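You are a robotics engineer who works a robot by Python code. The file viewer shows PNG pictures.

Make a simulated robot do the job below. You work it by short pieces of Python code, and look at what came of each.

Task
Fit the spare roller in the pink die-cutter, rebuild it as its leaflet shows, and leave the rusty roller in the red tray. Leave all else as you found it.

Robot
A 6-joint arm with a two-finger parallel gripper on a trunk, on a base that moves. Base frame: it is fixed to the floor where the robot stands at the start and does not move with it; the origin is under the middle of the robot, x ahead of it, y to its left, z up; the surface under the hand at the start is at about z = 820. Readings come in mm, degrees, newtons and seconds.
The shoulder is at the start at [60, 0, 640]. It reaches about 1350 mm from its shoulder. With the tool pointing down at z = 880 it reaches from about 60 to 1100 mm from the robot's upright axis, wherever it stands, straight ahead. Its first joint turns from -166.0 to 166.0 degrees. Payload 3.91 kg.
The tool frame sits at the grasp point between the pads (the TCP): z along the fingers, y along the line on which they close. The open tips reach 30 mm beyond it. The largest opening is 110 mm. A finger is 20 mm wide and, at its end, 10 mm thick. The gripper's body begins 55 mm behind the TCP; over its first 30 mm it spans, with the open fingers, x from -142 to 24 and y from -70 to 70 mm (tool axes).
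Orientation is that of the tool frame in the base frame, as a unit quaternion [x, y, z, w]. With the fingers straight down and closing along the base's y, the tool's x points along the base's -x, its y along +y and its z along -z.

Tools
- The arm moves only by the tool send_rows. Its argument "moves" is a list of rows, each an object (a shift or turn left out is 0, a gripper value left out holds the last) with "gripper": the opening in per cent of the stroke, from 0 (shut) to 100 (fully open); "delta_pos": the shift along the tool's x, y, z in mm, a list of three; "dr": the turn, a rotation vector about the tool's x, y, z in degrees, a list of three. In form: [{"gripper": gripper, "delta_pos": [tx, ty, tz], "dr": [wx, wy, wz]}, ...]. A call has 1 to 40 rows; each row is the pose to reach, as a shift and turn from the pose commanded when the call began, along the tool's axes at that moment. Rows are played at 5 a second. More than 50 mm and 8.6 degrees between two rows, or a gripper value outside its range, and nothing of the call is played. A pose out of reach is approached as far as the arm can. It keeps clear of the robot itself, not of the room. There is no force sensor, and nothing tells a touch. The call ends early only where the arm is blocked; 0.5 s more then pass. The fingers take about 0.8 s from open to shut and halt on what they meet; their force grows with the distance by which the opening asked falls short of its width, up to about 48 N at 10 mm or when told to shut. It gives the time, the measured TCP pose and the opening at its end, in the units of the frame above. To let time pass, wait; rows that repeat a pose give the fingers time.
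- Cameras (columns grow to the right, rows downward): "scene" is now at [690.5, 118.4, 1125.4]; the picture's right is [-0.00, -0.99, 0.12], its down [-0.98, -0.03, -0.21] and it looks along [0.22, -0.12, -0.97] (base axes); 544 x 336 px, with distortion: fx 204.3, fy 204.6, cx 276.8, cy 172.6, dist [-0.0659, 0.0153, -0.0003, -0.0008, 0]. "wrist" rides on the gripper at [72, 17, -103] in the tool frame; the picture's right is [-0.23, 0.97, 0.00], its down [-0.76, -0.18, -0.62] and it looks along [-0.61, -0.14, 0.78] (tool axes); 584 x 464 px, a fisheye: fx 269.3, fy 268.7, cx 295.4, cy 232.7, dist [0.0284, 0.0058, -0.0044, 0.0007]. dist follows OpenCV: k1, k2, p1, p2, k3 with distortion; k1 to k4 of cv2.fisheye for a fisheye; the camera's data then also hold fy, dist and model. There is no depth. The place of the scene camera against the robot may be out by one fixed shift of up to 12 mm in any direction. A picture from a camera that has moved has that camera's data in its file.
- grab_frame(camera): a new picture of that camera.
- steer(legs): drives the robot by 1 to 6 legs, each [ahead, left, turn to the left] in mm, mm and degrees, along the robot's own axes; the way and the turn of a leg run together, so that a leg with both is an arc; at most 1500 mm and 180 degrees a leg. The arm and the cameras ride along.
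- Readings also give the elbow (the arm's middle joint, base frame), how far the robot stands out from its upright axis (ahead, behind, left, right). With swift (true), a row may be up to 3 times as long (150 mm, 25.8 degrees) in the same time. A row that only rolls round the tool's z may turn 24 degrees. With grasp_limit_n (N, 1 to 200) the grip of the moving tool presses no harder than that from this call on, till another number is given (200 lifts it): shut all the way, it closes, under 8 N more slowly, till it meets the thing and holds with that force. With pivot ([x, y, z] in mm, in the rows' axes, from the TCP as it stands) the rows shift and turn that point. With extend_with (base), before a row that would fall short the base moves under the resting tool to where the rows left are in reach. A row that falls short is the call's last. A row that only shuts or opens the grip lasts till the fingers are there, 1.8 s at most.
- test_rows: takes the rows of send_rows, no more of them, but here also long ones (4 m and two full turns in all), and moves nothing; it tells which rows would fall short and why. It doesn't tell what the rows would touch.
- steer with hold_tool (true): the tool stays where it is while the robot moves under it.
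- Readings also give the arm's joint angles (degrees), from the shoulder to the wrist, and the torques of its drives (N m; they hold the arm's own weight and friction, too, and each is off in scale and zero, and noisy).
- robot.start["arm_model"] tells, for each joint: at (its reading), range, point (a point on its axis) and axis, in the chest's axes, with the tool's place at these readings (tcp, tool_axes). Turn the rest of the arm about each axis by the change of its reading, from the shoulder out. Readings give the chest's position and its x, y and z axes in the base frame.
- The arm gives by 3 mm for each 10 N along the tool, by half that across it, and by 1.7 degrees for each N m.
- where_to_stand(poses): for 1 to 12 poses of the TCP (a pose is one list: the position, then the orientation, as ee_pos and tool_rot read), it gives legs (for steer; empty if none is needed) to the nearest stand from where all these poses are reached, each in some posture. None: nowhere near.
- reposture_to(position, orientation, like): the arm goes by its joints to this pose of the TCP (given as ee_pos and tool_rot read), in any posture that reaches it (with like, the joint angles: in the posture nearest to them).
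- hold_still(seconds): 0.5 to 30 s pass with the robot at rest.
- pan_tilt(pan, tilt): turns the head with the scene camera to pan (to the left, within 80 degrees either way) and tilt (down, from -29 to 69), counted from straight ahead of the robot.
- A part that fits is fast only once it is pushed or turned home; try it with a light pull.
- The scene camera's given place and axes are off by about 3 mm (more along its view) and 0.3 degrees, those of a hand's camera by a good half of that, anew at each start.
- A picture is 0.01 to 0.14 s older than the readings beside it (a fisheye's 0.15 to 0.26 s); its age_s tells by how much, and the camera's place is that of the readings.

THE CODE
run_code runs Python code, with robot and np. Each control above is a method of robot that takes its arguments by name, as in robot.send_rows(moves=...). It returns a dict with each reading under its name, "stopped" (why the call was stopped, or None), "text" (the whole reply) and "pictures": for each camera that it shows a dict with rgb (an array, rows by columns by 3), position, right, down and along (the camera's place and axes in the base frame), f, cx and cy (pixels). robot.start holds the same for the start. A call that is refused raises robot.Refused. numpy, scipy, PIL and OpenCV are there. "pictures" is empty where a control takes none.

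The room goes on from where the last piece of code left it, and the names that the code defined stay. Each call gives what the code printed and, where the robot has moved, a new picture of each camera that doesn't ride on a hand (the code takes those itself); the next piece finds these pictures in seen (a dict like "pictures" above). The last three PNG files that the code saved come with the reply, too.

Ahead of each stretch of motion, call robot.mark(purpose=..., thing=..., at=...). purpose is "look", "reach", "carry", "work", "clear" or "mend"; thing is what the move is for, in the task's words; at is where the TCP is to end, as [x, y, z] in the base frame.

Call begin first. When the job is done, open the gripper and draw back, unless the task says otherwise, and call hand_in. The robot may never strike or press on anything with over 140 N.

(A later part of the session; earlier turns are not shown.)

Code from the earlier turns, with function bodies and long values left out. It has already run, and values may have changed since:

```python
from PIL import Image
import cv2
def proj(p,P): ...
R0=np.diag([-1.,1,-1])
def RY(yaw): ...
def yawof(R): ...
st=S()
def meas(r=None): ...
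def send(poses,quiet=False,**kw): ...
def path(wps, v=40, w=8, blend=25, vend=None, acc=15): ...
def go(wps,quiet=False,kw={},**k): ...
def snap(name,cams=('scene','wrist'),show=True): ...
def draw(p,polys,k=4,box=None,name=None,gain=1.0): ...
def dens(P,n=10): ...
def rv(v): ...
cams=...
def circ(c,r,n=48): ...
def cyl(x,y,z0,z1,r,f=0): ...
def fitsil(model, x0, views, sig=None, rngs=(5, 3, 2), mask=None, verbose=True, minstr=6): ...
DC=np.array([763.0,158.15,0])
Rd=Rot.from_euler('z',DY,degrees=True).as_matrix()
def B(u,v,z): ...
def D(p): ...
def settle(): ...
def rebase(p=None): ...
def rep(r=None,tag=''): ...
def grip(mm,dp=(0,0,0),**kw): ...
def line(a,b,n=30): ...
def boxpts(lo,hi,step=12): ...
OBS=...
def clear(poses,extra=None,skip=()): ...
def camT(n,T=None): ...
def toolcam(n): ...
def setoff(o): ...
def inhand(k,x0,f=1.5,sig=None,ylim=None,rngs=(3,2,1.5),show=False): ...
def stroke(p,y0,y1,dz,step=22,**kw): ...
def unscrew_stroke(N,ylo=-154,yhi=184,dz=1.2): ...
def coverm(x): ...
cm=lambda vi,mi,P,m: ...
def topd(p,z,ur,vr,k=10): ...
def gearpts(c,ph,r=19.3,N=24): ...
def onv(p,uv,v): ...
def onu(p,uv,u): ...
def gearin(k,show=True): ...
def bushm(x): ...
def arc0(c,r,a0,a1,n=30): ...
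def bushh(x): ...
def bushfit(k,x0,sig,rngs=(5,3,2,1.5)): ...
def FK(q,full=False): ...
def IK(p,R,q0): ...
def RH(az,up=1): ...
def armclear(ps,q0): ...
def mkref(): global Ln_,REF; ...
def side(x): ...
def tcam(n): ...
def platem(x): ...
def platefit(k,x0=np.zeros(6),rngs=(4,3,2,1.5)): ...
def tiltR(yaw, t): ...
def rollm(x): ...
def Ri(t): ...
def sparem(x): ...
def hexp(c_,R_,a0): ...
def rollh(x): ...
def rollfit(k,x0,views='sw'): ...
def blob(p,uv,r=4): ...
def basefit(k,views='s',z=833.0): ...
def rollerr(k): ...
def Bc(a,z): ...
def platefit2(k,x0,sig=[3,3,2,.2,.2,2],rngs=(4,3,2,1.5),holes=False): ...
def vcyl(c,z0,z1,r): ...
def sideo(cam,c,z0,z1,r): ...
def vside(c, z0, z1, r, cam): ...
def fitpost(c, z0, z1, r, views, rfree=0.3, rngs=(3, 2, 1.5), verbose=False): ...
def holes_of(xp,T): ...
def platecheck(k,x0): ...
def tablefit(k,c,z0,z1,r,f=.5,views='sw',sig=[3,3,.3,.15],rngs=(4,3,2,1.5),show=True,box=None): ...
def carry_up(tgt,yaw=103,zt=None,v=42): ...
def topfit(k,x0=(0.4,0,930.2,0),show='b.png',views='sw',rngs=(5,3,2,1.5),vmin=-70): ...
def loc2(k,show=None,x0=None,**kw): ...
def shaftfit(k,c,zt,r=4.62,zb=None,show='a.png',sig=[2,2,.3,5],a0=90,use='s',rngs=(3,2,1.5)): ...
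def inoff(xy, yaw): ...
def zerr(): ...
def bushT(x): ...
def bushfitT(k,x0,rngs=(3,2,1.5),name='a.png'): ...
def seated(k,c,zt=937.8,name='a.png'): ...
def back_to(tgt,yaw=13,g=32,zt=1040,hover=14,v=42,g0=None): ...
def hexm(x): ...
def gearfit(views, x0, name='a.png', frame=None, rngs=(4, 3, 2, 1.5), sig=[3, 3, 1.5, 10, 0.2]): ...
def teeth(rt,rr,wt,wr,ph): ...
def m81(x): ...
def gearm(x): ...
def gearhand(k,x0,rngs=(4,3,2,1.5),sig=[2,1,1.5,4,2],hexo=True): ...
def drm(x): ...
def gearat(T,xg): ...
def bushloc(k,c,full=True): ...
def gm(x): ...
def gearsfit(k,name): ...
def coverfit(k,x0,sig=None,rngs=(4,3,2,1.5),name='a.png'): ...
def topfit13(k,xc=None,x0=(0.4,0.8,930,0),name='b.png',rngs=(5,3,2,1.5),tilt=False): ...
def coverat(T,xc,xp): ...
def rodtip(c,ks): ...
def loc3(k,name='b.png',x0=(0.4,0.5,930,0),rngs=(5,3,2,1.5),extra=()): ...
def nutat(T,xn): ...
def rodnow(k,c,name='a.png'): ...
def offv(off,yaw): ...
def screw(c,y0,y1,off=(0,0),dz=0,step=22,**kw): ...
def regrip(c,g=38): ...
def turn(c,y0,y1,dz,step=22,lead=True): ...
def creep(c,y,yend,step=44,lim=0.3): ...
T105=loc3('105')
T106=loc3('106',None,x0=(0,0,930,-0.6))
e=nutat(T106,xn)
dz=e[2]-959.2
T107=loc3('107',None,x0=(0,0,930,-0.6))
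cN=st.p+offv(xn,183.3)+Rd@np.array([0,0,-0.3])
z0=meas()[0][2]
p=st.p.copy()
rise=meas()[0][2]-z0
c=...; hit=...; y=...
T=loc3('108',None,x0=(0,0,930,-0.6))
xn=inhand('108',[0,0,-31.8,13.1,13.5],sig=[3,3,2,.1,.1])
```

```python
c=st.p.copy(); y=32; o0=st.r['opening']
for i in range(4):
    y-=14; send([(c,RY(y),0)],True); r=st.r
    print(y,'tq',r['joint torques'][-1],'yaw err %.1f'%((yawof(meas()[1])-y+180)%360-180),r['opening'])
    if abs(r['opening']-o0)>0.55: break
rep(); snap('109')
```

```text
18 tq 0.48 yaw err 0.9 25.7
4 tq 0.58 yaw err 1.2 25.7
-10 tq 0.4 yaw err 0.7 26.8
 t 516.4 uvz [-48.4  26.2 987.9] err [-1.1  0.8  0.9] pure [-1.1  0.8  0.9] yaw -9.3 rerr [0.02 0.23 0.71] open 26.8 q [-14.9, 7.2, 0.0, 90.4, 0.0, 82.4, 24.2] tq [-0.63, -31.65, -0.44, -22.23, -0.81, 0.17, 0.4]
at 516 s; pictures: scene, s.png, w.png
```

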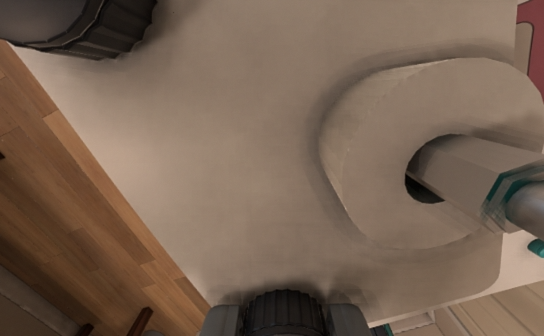

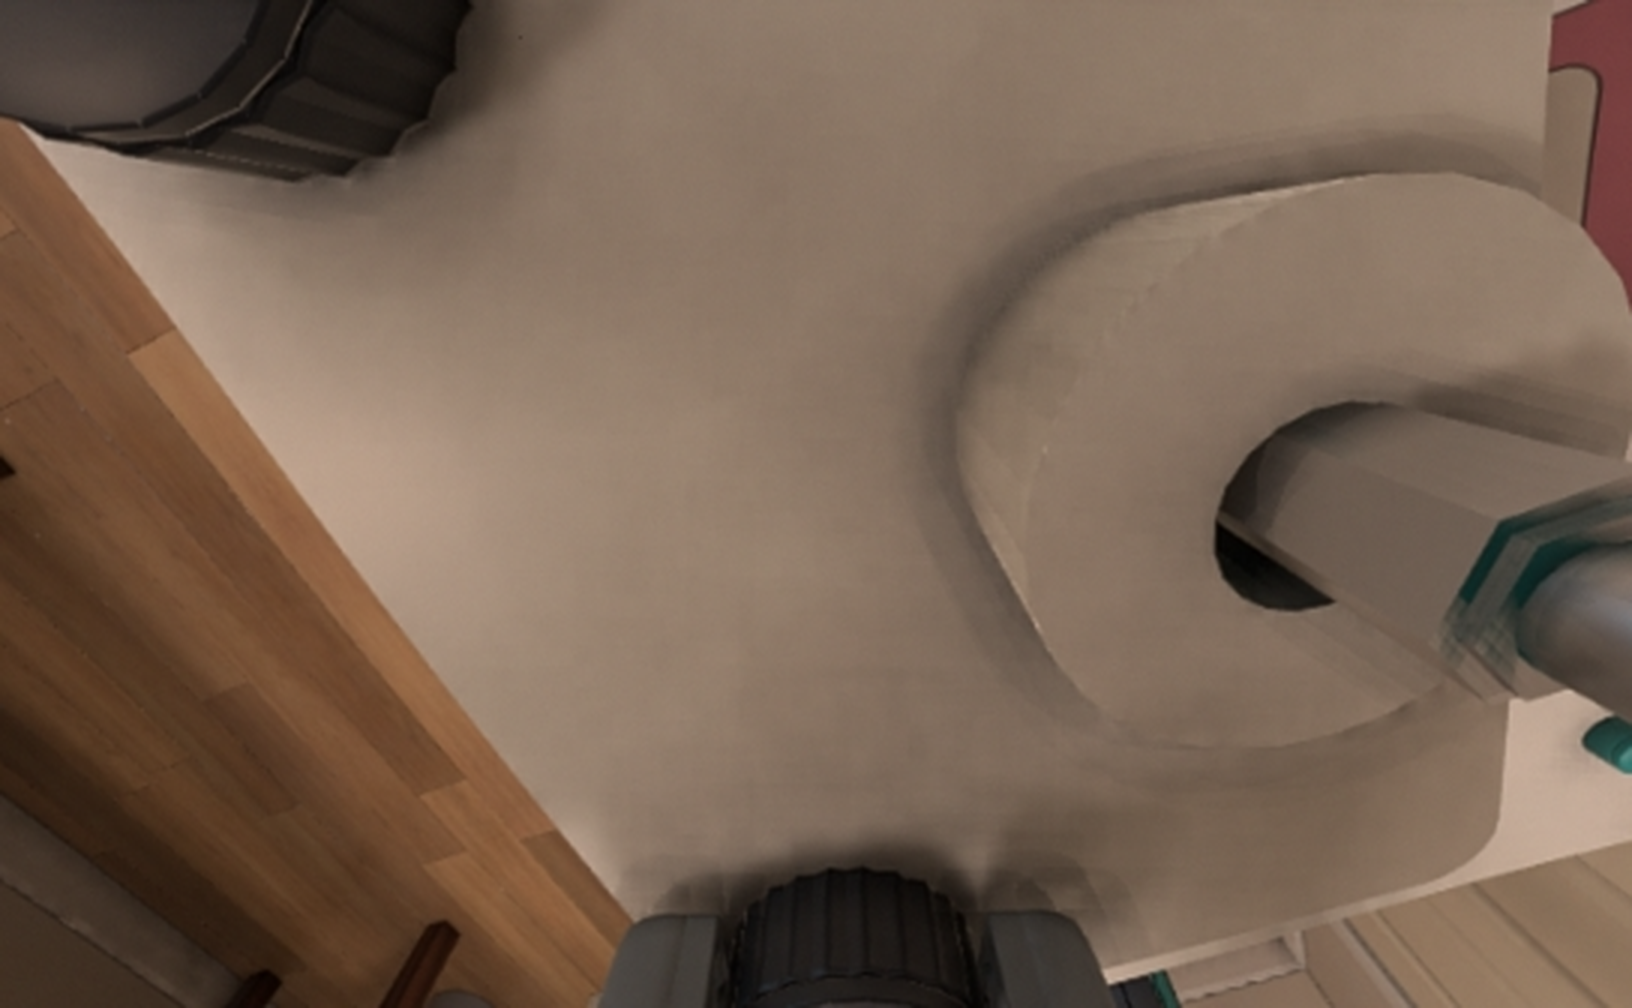

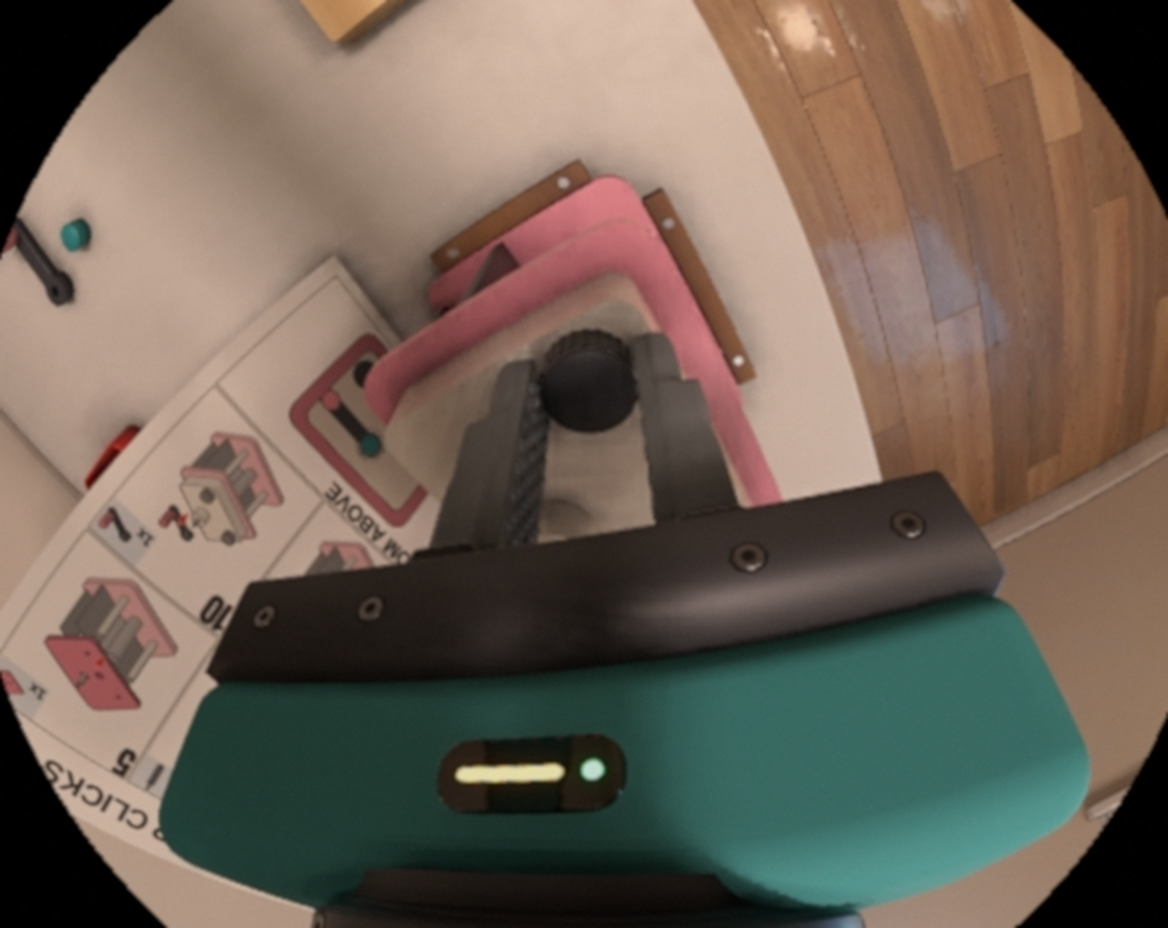

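```python
OBS['nutN']=((-64,12,956),(-36,40,970))
robot.mark(purpose='clear',thing='nut',at=list(B(-49,26,1025)))
grip(38)
setoff((-2.2,0.3,1.3))
ck=B(-279.8,-282.6,851.6); p=D(st.p)
wps=[(B(p[0],p[1],1022),None,None),(B(-170,0,1022),8,34),(B(-272,-100,985),13,30),(B(-278,-275,935),13,29),(ck+[0,0,50],13,29),(ck+[0,0,18],13,29)]
ps=path(wps,v=44,w=8,blend=22,vend=9,acc=14)
print(len(ps),clear(ps[2:],skip=('crank',)),armclear(ps,st.r['joint angles']))
robot.mark(purpose='reach',thing='crank',at=list(ck))
send(ps); settle(); rep(); snap('110')
```

```text
t 517.0 uvz [-48.6  25.8 988.2] err [-1.3  0.4  1.2] pure [-1.3  0.4  1.2] yaw -9.8 rerr [0.02 0.23 0.24] open 37.8 q [-14.9, 7.2, 0.0, 90.4, 0.0, 82.5, 24.7] tq [-1.41, -30.84, -0.39, -20.69, -0.16, -0.17, 0.02] 
16 [(('fing', 'table'), 19), (('fing', 'nutN'), 27), (('head', 'leaf'), 31), (('fing', 'cov'), 37), (('fing', 'rodN'), 39), (('head', 'shaft'), 48)] ({}, array([-15., -12.,   0.,  88.,  -0.,  68., -33.]), array([ 20.,   7.,   0., 116.,   0.,  85.,  25.]))
 t 521.3 uvz [-278.9 -282.5  868.1] err [ 0.9  0.1 -1.5] pure [-1.3  0.4 -0.2] yaw 13.1 rerr [-0.23 -0.03  0.1 ] open 29.2 q [20.1, -4.7, 0.0, 116.3, -0.1, 68.2, -33.1] tq [-1.89, -18.13, -0.22, -21.32, -0.05, -0.05, 0.02] 
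 t 521.8 uvz [-278.9 -282.5  868.2] err [ 0.9  0.1 -1.4] pure [-1.3  0.4 -0.1] yaw 13.1 rerr [-0.23 -0.03  0.1 ] open 29.2 q [20.1, -4.7, 0.0, 116.3, -0.1, 68.2, -33.1] tq [-1.39, -18.31, 0.1, -20.56, -0.03, -0.14, -0.01]
at 522 s; pictures: scene, s.png, w.png
```

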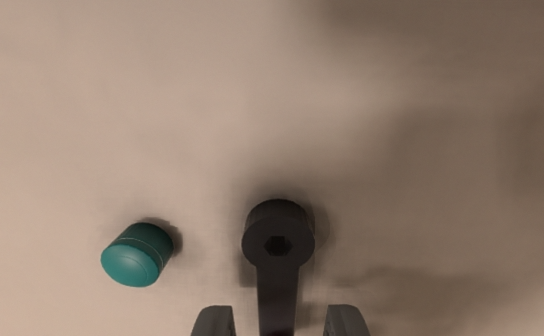

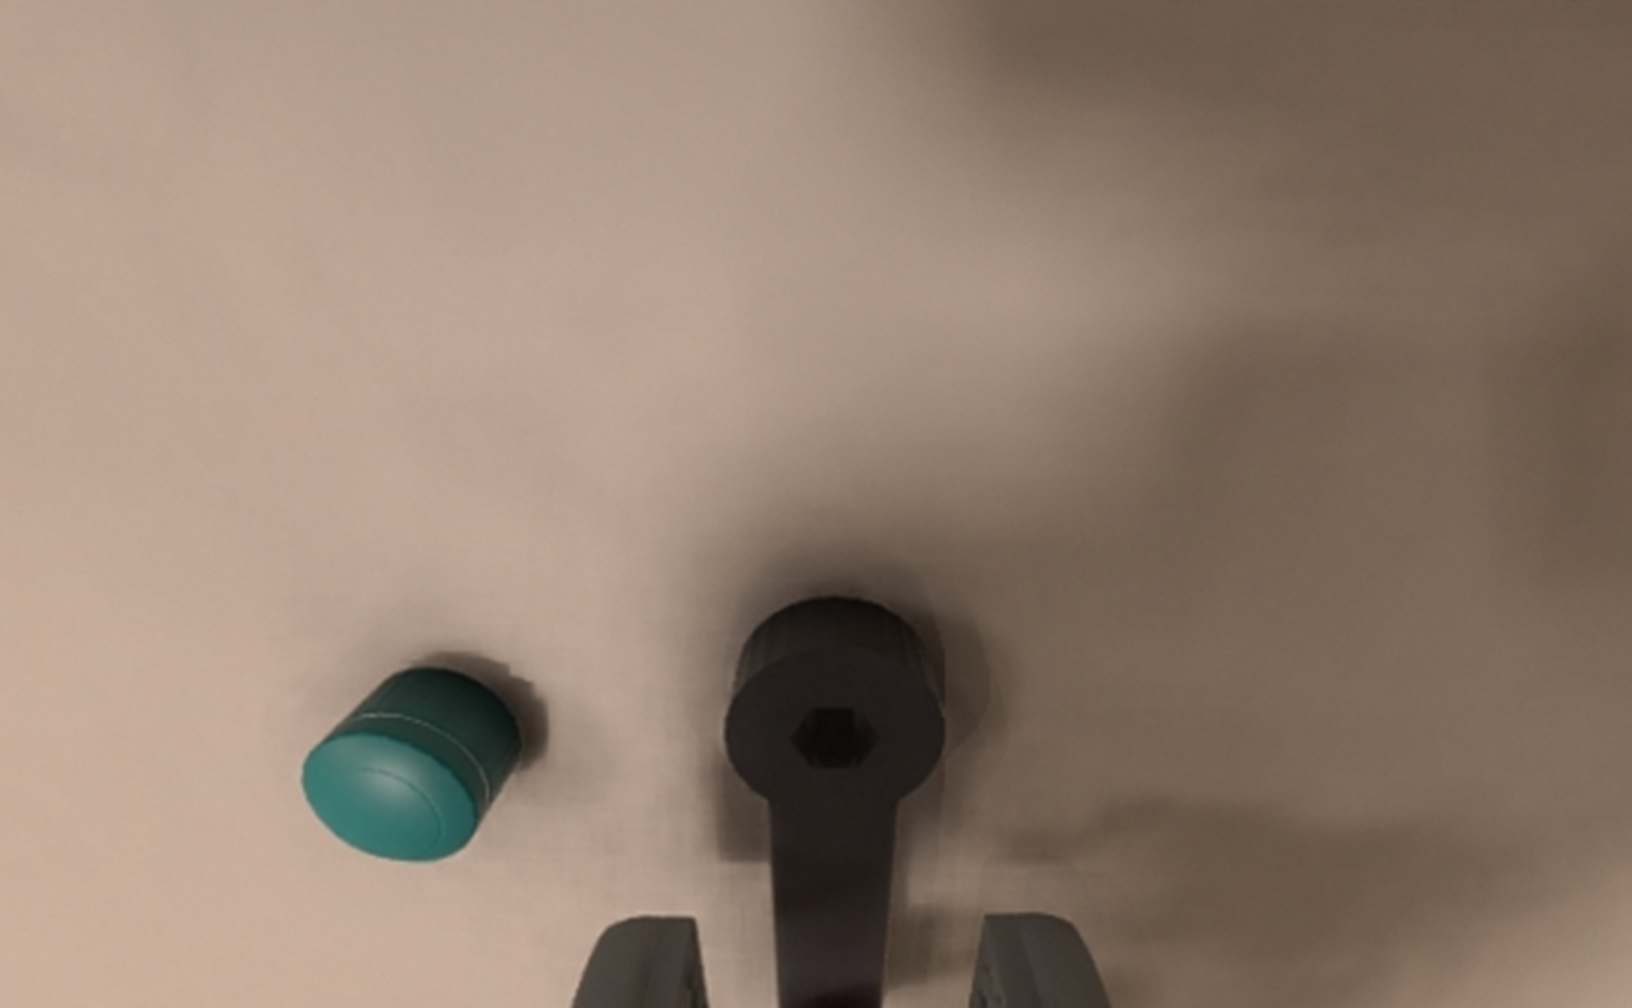

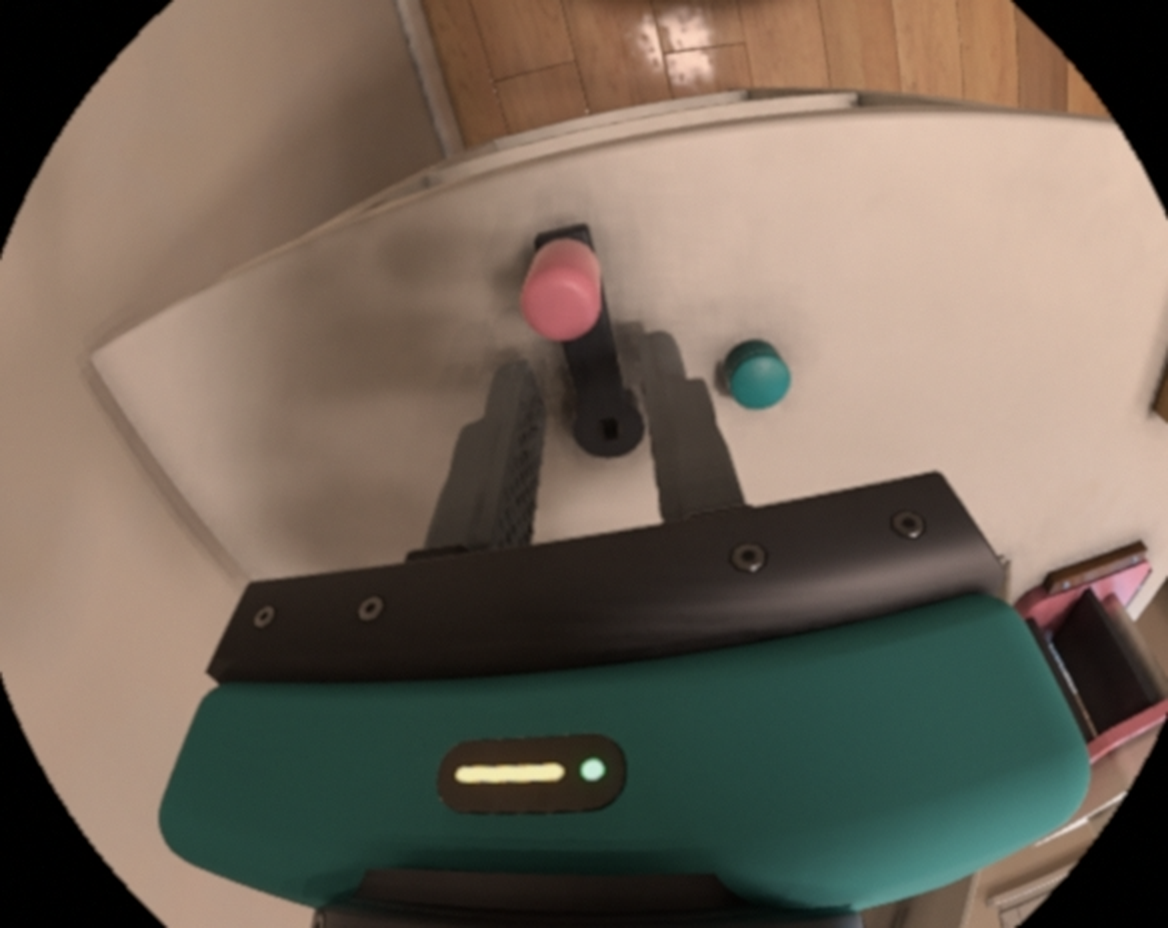

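```python
def crankm(x):
    # x: hub top centre (3), yaw, pitch | arm length, handle x, handle top height, hub height, hub r, hex R, handle r
    c=np.array(x[:3]); Rr=rv([0,0,x[3]])@rv([0,x[4],0]); f=lambda P:c+np.array(P)@Rr.T; L,hx,hz,hh,r,R6,hr=x[5:12]
    a=np.radians(30+np.arange(7)*60.); hx6=dens(R6*np.stack([np.cos(a),np.sin(a),0*a],1),8)
    return [(f(arc0((0,0,0),r,-135,135)),'curve'),(f(arc0((0,0,-hh),r,-70,70)),'curve'),(f(hx6),'curve'),
            (f(line((-12,7.4,0),(-38,7.4,0))),'curve'),(f(line((-12,-7.4,0),(-38,-7.4,0))),'curve'),(f(line((-L,-6,0),(-L,6,0))),'curve'),
            (f(cyl(-hx,0,4,hz,hr,2.5)),'hull')]
def crankfit(k,x0,sig,rngs=(5,3,2,1.5),name='a.png',hexo=True):
    tv=[toolcam('s'+k),toolcam('w'+k)]
    def mk(vi,mi,P,m):
        if mi==2 and not hexo: return np.zeros(len(P),bool)
        if vi==0: return (m[:,1]<300)&(mi<5)
        return (mi in(0,2,6))&(m[:,1]<238)&(np.abs(P[:,1]-x0[1])<(9 if mi==0 else 30))&((P[:,2]>x0[2]+10) if mi==6 else True)
    x=fitsil(crankm,x0,tv,sig=sig,rngs=rngs,minstr=2,mask=mk)
    M=crankm(x); P=M[6][0]; idx=cv2.convexHull(proj(tv[1],P).astype(np.float32),returnPoints=False).ravel()
    a=draw(tv[0],[m[0] for m in M[:5]],5.5,(215,176,345,336),gain=2.2); b=draw(tv[1],[m[0] for m in M[:6]]+[P[np.r_[idx,idx[0]]]],5.5,(235,95,365,255),gain=1.8); Image.fromarray(np.hstack([a,b])).save(name)
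    return x
x15=crankfit('15',[24,-1.5,-48.5,0,0,66,57,33,10,11.9,4.8,8],[3,3,3,2,.1,.1,4,4,.5,.3,.1,1],name='b.png',hexo=False,rngs=(8,5,3,2))
xk=crankfit('110',[25,0,-37.9,0,0]+list(x15[5:]),[3,3,3,2,3,.1,.02,.02,.3,.1,.1,.02],rngs=(8,5,3,2))
```

```text
[ 25.07  -1.87 -47.55  -0.12  -0.06  66.    58.72  30.23  10.72  11.72   4.8    8.78] [(69, 0.38), (35, 0.21), 0, (22, 0.43), (22, 0.17), 0, 0, (17, 0.28), 0, 0, 0, 0, 0, (35, 0.18)]
[ 25.72   0.51 -38.65  -0.74   3.01  66.    58.71  30.23  10.79  11.67   4.74   8.79] [(73, 0.46), (38, 0.27), (40, 0.24), (13, 0.53), (13, 0.8), 0, 0, (16, 0.13), 0, (15, 0.9), 0, 0, 0, (48, 0.25)]
at 522 s; pictures: b.png, a.png
```

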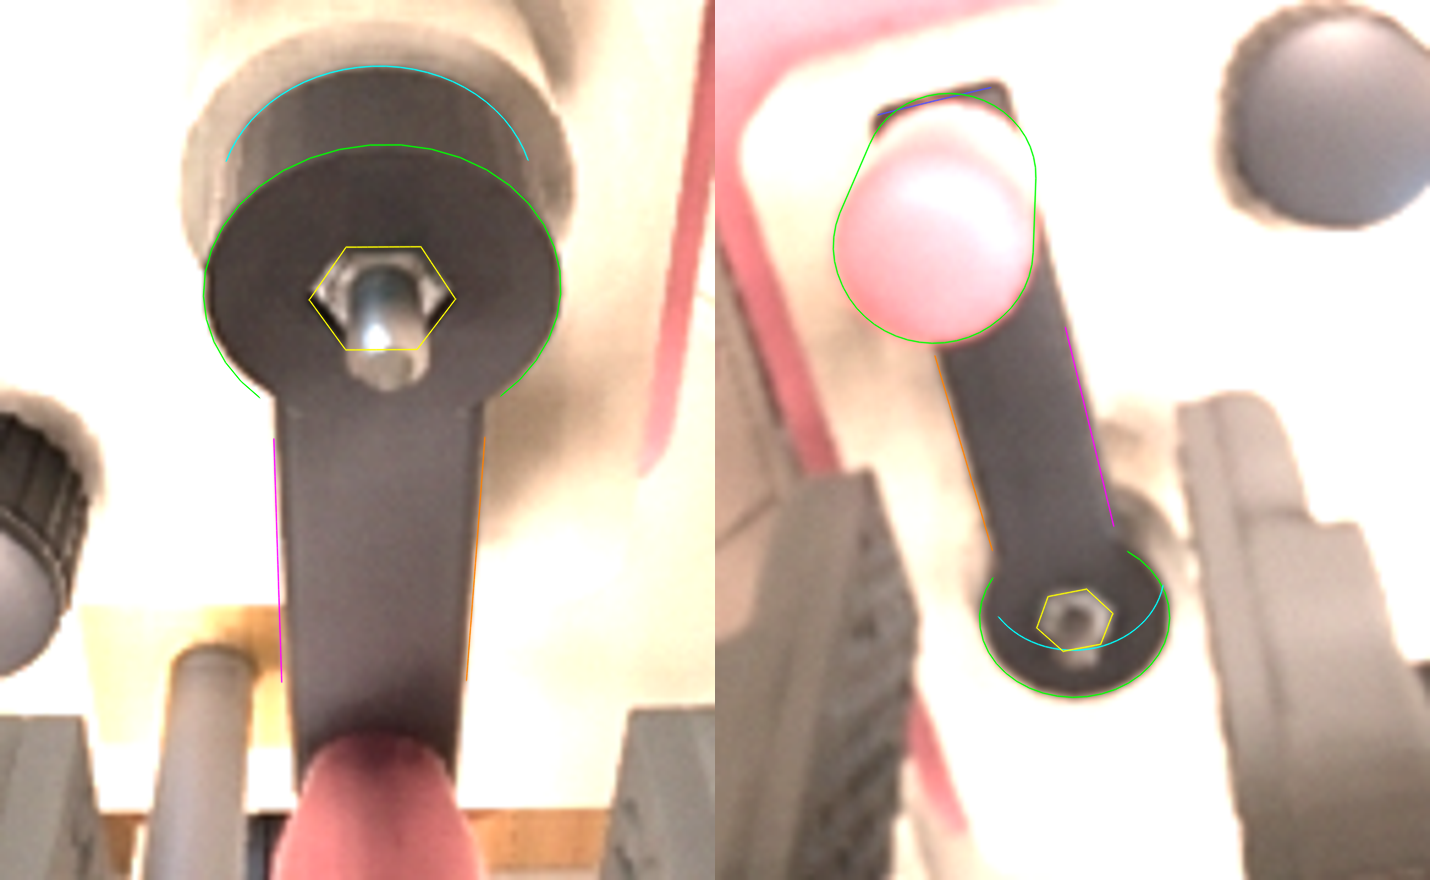

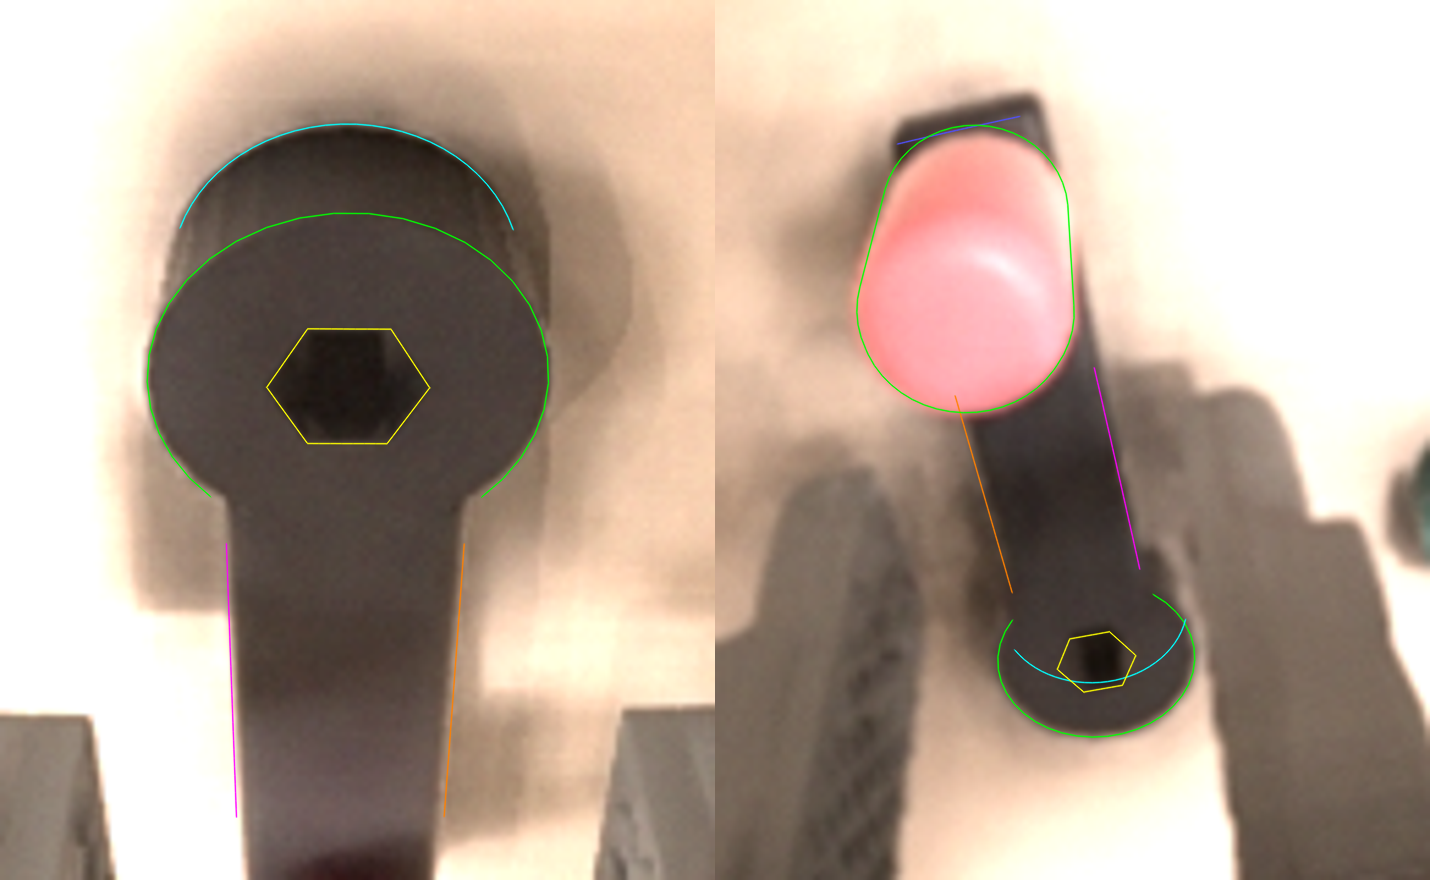

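```python
def crankw(x):
    # world pose: hub top centre uvz, yaw, pitch; arm half width, arm length, hub h, hub r, arm thickness
    c=B(*x[:3]); Rr=Rd@rv([0,0,x[3]])@rv([0,x[4],0]); f=lambda P:c+np.array(P)@Rr.T; w,L,hh,r,th=x[5:10]
    a=np.radians(30+np.arange(7)*60.); hx6=dens(4.78*np.stack([np.cos(a),np.sin(a),0*a],1),8)
    return [(f(arc0((0,0,0),r,-135,135)),'curve'),(f(arc0((0,0,-hh),r,-120,70)),'curve'),(f(hx6),'curve'),
            (f(line((-12,w,0),(-45,w,0))),'curve'),(f(line((-12,-w,0),(-45,-w,0))),'curve'),(f(line((-14,-w,-th),(-62,-w,-th))),'curve'),(f(line((-L,-6,-th),(-L,6,-th))),'curve'),(f(line((-L,-6,0),(-L,6,0))),'curve')]
for k in('91','110'):
    for c_ in 'sw': cams[c_+k]=camT(c_+k)
res=[]
for k in('91','110'):
    vs=[cams['s'+k],cams['w'+k]]
    def mk(vi,mi,P,m):
        Q=(P-DC)@Rd
        if k=='91': ok={0:(0,1,2,3,4,5),1:(0,2,3,4,5)}[vi]
        else: ok={0:(0,1,2,3,4),1:(0,3)}[vi]
        o=np.full(len(P),mi in ok)&((m[:,1]<298) if vi==0 else (m[:,1]<236))
        if mi==1 and k=='110': o&=Q[:,0]>-247
        if mi==1 and k=='91': o&=(Q[:,1]<-280)
        return o
    x=fitsil(crankw,[-253.3,-282.2,830.2,-0.5,0,7.15,67,10,11.8,10],vs,sig=[3,3,1,2,3,.2,.1,.5,.2,1],rngs=(4,3,2,1.5),minstr=2,mask=mk); res.append(x)
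    ims=[]
    for v in vs:
        uv=proj(v,B(-280,-282,826)); x0=int(np.clip(uv[0]-65,0,400)); y0=int(np.clip(uv[1]-85,0,v['rgb'].shape[0]-160)); ims.append(draw(v,[m[0] for m in crankw(x)],5.5,(x0,y0,x0+130,y0+160),gain=1.8))
    Image.fromarray(np.hstack(ims)).save('a.png' if k=='91' else 'b.png')
```

```text
[-254.6  -282.53  830.46   -1.06   -1.79    6.93   67.      9.93   11.9     8.26] [(54, 0.14), (28, 0.12), (29, 0.18), (21, 0.44), (20, 0.1), (25, 0.16), 0, 0, (37, 0.18), 0, (18, 0.28), (24, 0.42), (25, 0.24), (26, 0.77), 0, 0]
[-253.49 -282.13  829.16   -1.01   -0.42    7.42   67.      9.99   11.85   10.  ] [(72, 0.12), (33, 0.07), (39, 0.16), (13, 0.43), (13, 0.13), 0, 0, 0, (37, 0.15), 0, 0, (23, 0.39), 0, 0, 0, 0]
at 522 s; pictures: a.png, b.png
```

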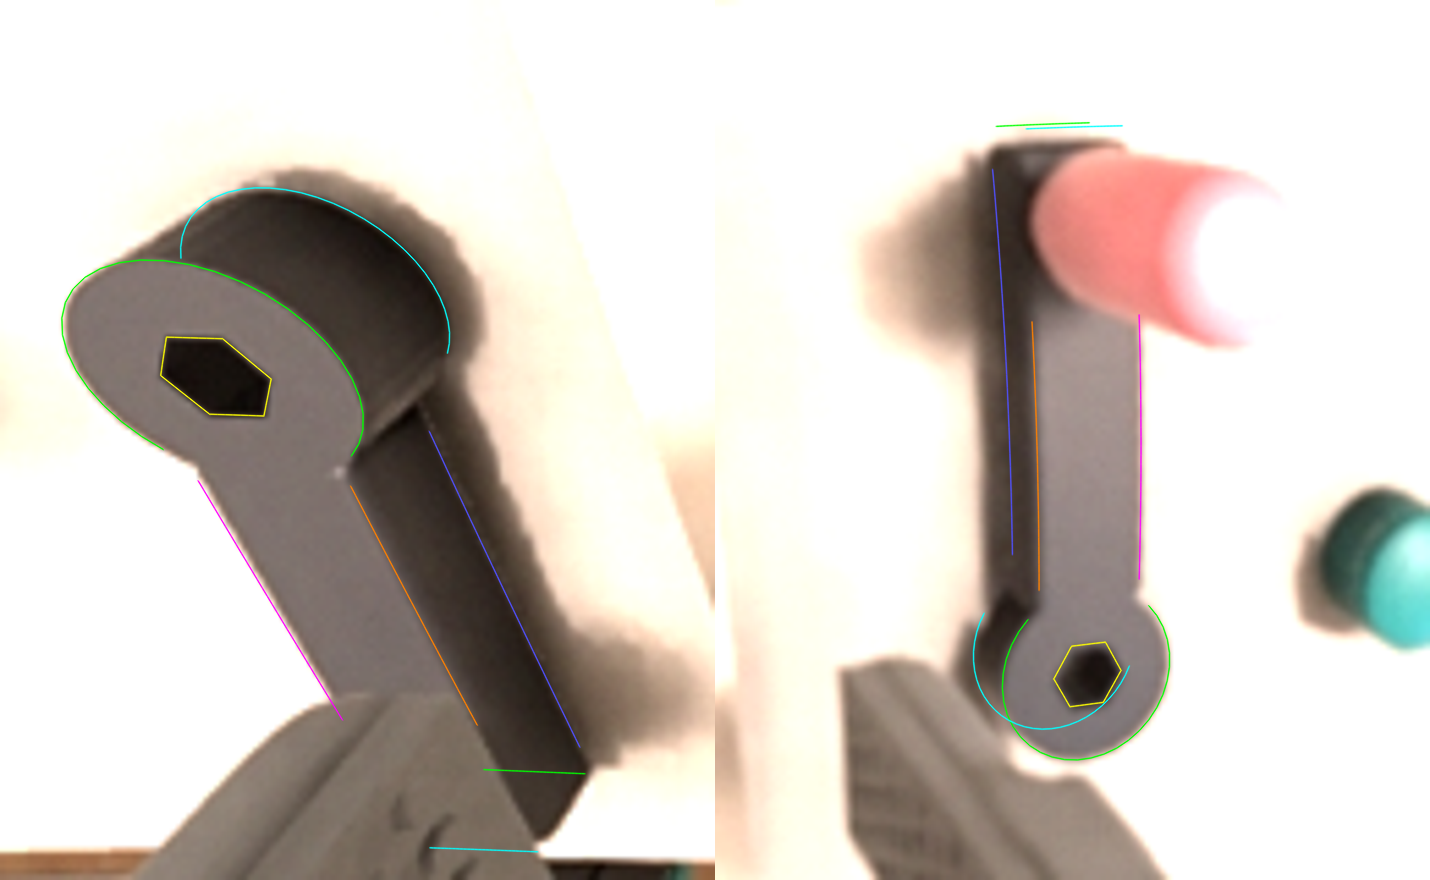

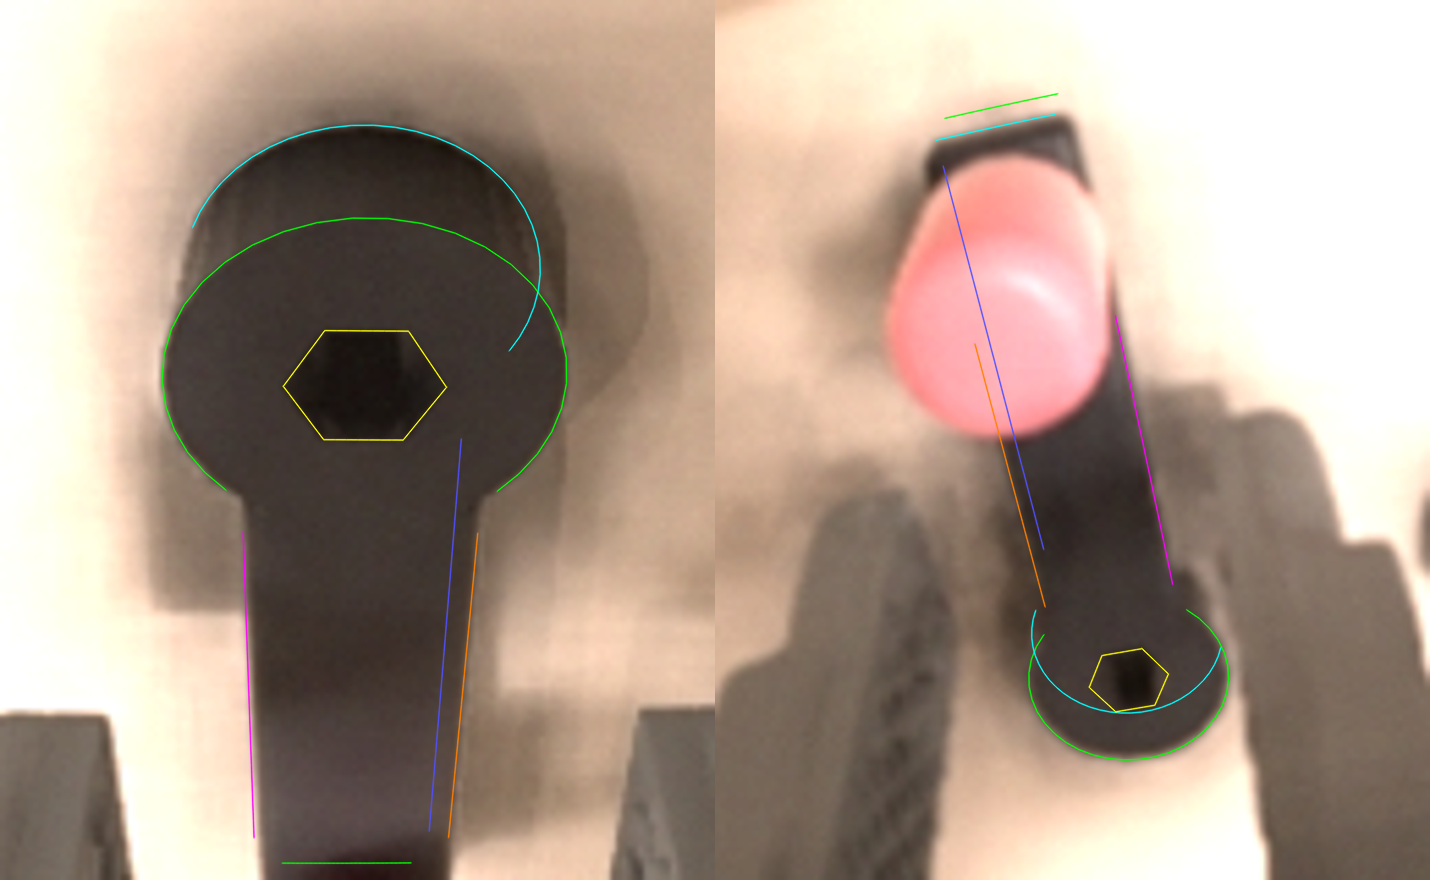

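```python
rebase()
Rk=Rd@rv([0,-2.0,0])@Rd.T@RY(12.2)
hub=np.array([-253.5,-282.1,829.2]); tg=B(*hub)-Rd@rv([0,-2,0])@np.array([25.5,0.3,-21.4]); print(D(tg))
go([(tg+[0,0,6],Rk,None),(tg,Rk,None)],v=8,acc=8,blend=3)
send([(st.p,st.R,0)],grasp_limit_n=200)
OBS.pop('crank')
hk=np.vstack([boxpts((-38,-12,21),(42,12,32),8),boxpts((25,-9,-11),(42,9,21),8)])
setoff((-2.2,0.3,1.2))
p=D(st.p)
wps=[(B(p[0],p[1],p[2]+55),None,None),(B(-274,-100,1000),13,None),(B(-150,-20,1045),13,None),(B(-25.5,-17.7,1045),13,None),(B(-25.5,-17.7,1028),13,None)]
ps=path(wps,v=42,w=8,blend=20,vend=8,acc=12)
print(len(ps),clear(ps[2:-2],extra=hk),armclear(ps,st.r['joint angles']))
robot.mark(purpose='carry',thing='crank',at=list(B(-25.3,-17.7,1006)))
send(ps); settle(); rep(); snap('111')
```

```text
[-279.73 -282.4   849.7 ]
 t 522.7 uvz [-279.8 -281.6  851.1] err [-0.1  0.8  1.4] pure [-1.4  1.2  1.3] yaw 12.1 rerr [-0.11 -0.09 -0.14] open 29.2 q [20.4, -4.8, 0.0, 118.3, 1.3, 64.6, -33.0] tq [-1.1, -18.94, 0.02, -19.98, 0.03, -0.14, 0.0] 
 t 523.2 uvz [-280.  -281.2  851.1] err [-0.3  1.3  1.4] pure [-1.6  1.6  1.3] yaw 12.1 rerr [ 0.   -0.08 -0.14] open 14.8 q [20.4, -4.8, 0.0, 118.3, 1.3, 64.6, -32.9] tq [-1.98, -17.34, -0.33, -20.11, -0.14, -0.17, 0.06] 
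17 [(('held', 'shaft'), 19), (('fing', 'shaft'), 27), (('head', 'leaf'), 34), (('held', 'boss'), 38), (('fing', 'boss'), 41), (('held', 'nutN'), 46)] ({}, array([-11., -13.,   0.,  82.,  -0.,  66., -33.]), array([ 21.,  10.,   0., 117.,   1.,  89.,  -2.]))
 t 527.6 uvz [ -25.8  -19.  1027.8] err [-0.3 -1.3 -0.2] pure [-2.5 -1.   1. ] yaw 13.0 rerr [ 0.    0.   -0.03] open 14.8 q [-11.1, 9.3, 0.0, 83.6, 0.0, 86.8, -1.9] tq [-1.2, -33.44, 0.17, -21.35, -0.01, -0.17, -0.05] 
 t 528.1 uvz [ -25.8  -19.  1027.9] err [-0.3 -1.3 -0.1] pure [-2.5 -1.   1.1] yaw 13.0 rerr [ 0.    0.   -0.03] open 14.8 q [-11.2, 9.3, 0.0, 83.5, 0.0, 86.9, -1.9] tq [-1.46, -33.66, -0.59, -21.4, 0.04, -0.1, 0.04]
at 528 s; pictures: scene, s.png, w.png
```

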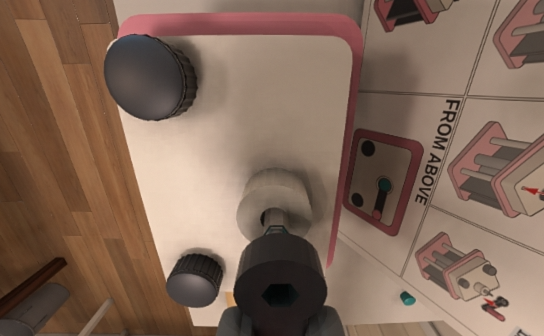

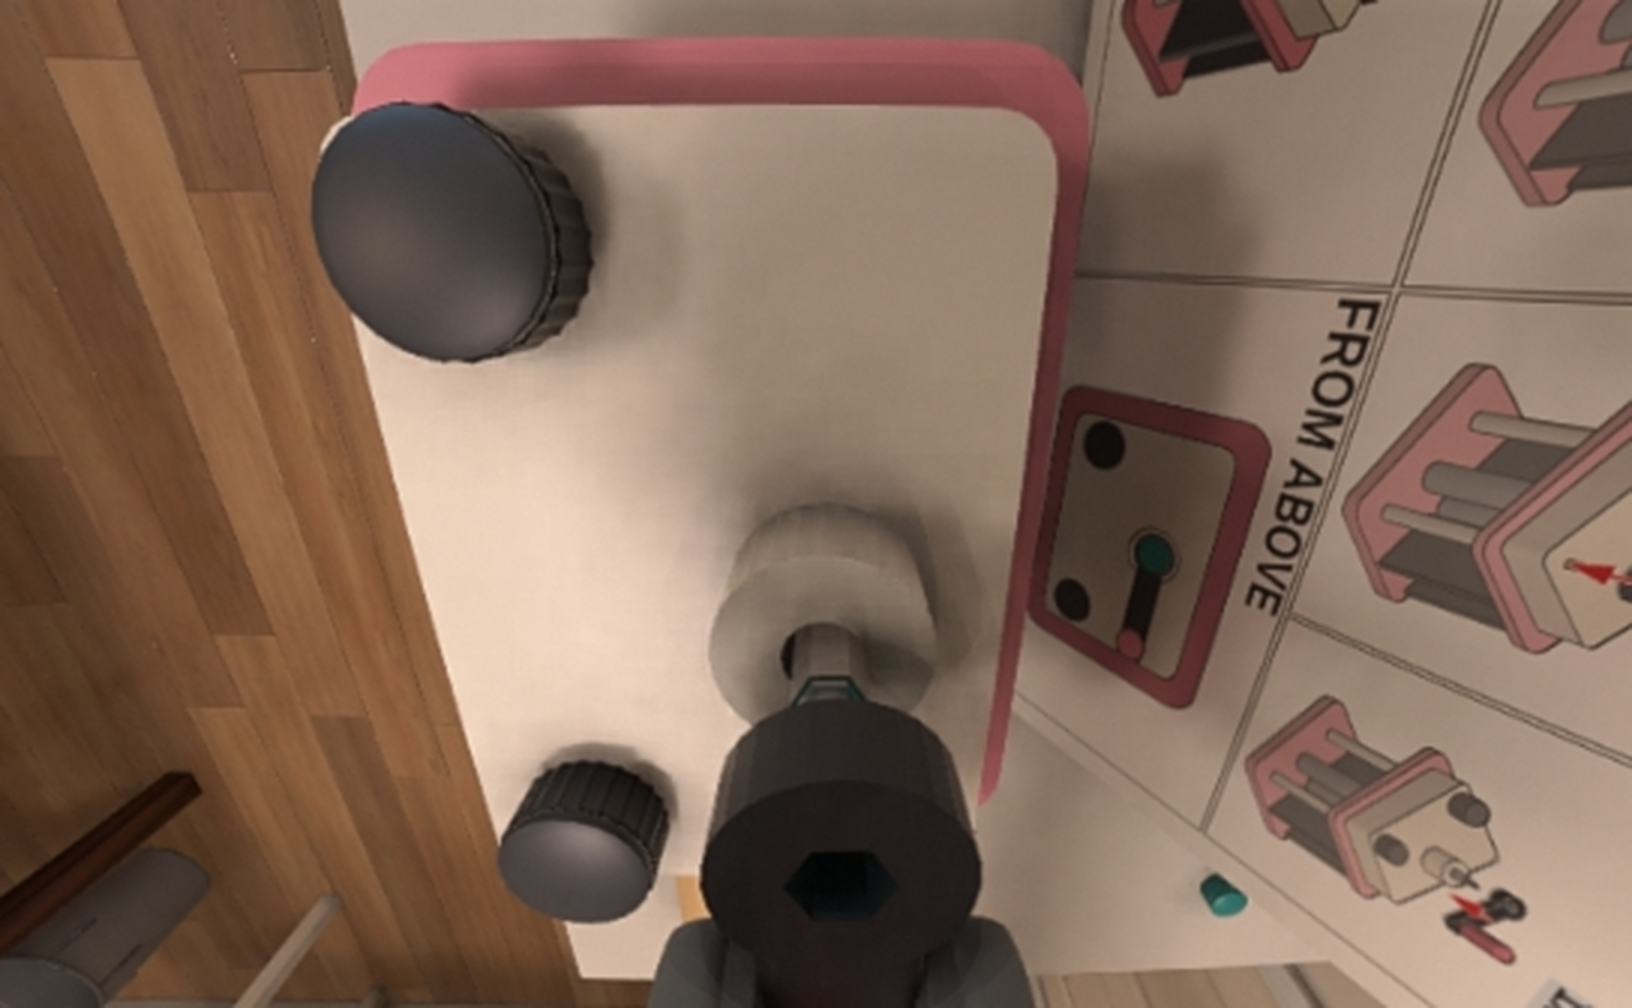

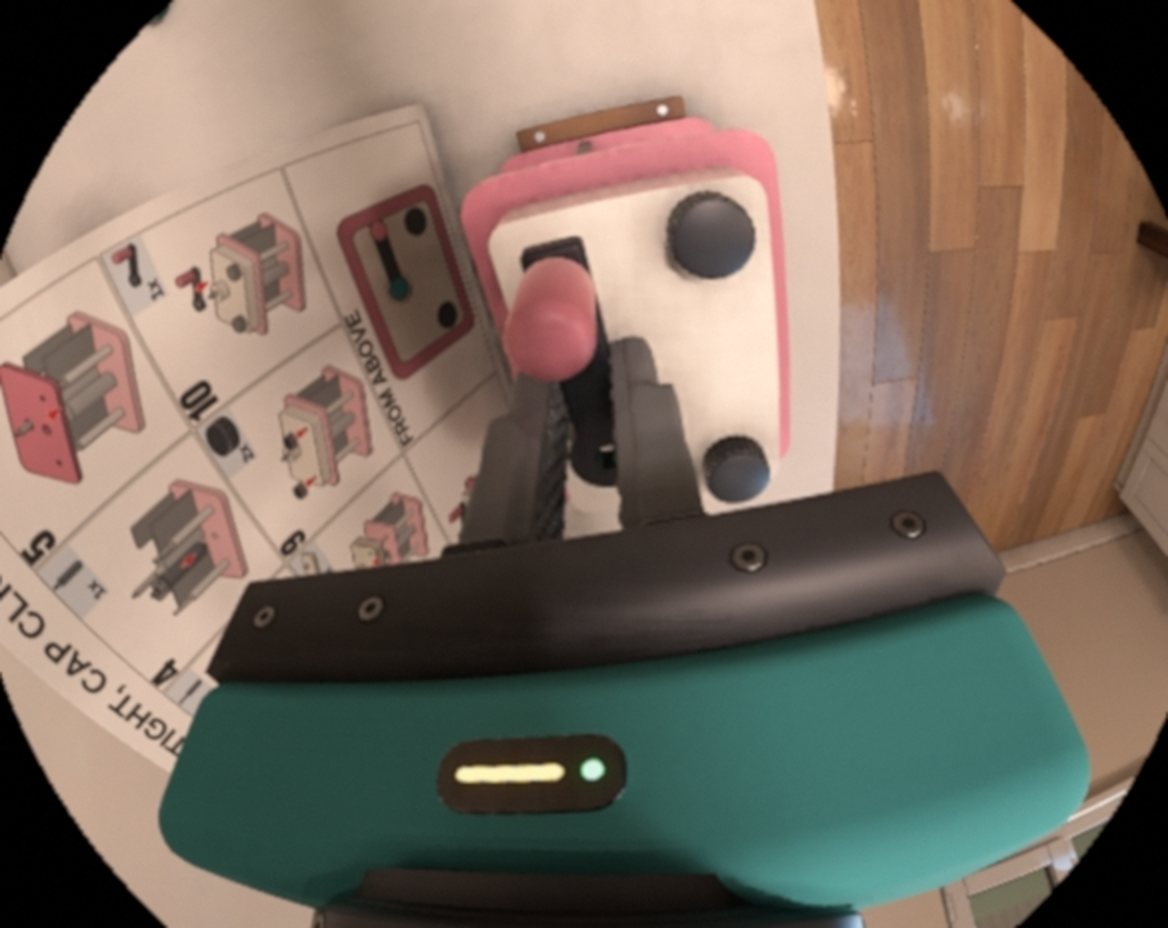

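```python
def crankh(x):
    c=np.array(x[:3]); Rr=rv([0,0,x[3]])@rv([0,x[4],0]); f=lambda P:c+np.array(P)@Rr.T; L,hx,hz,hr=x[5:9]; r=11.87
    a=np.radians(30+np.arange(7)*60.); hx6=dens(4.78*np.stack([np.cos(a),np.sin(a),0*a],1),8)
    return [(f(arc0((0,0,0),r,-120,120)),'curve'),(f(arc0((0,0,-9.96),r,-70,70)),'curve'),(f(hx6),'curve'),(f(line((-L,-6,-8),(-L,6,-8))),'curve'),(f(cyl(-hx,0,4,hz,hr,2.5)),'hull')]
def crankin(k,x0,sig,rngs=(5,3,2,1.5),name='a.png',hexo=True):
    tv=[toolcam('s'+k),toolcam('w'+k)]
    def mk(vi,mi,P,m):
        if vi==0: return (m[:,1]<312)&(mi<(3 if hexo else 2))
        if mi==0: return (P[:,0]>x0[0]+5)&(P[:,1]<1)
        if mi==3: return np.ones(len(P),bool)
        if mi==4: return P[:,2]>x0[2]+12
        return np.zeros(len(P),bool)
    x=fitsil(crankh,x0,tv,sig=sig,rngs=rngs,minstr=1.8,mask=mk)
    M=crankh(x); P=M[4][0]; idx=cv2.convexHull(proj(tv[1],P).astype(np.float32),returnPoints=False).ravel()
    a=draw(tv[0],[m[0] for m in M[:3]],6,(215,190,345,336),gain=2.2); b=draw(tv[1],[m[0] for m in M[:4]]+[P[np.r_[idx,idx[0]]]],6,(235,109,345,255),gain=1.8); Image.fromarray(np.hstack([a,b])).save(name)
    return x
x17=crankin('17',[24,0,-20,0,0,65,58.7,30.2,8.8],[3,1,3,.5,.1,2,2,2,.5],name='b.png')
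xk=crankin('111',[26,0,-21.5,0,0]+list(x17[5:]),[3,1,3,.5,3,.02,.02,.02,.02])
nuts=[np.vstack([circ(B(*c_,956),14),circ(B(*c_,970),14)]) for c_ in((49.5,26.3),(-49.7,26.5))]
T111=loc3('111','c.png',x0=(0.4,0,930,-0.6),extra=nuts)
def hubat(T,xk): return D(T[0]+T[1]@R0.T@(np.array(xk[:3])+rv([0,xk[4],0])@np.array([0,0,-9.96]))).round(2)
print(hubat(T111,xk))
```

```text
[ 24.27   0.13 -19.76  -0.21  -0.04  65.59  58.66  30.12   9.18] [(34, 0.37), (49, 0.27), (34, 0.39), 0, 0, (11, 0.29), 0, 0, (12, 0.08), (43, 0.15)]
[ 24.36   0.15 -22.37  -0.65   1.69  65.59  58.66  30.12   9.18] [(79, 0.21), (45, 0.09), (49, 0.22), 0, 0, (10, 0.26), 0, 0, (12, 0.55), (25, 0.41)]
[  0.13  -0.01 929.54  -0.41] [(234, 0.29), (184, 0.21)]
[ -1.48 -18.88 996.24]
at 528 s; pictures: b.png, a.png, c.png
```

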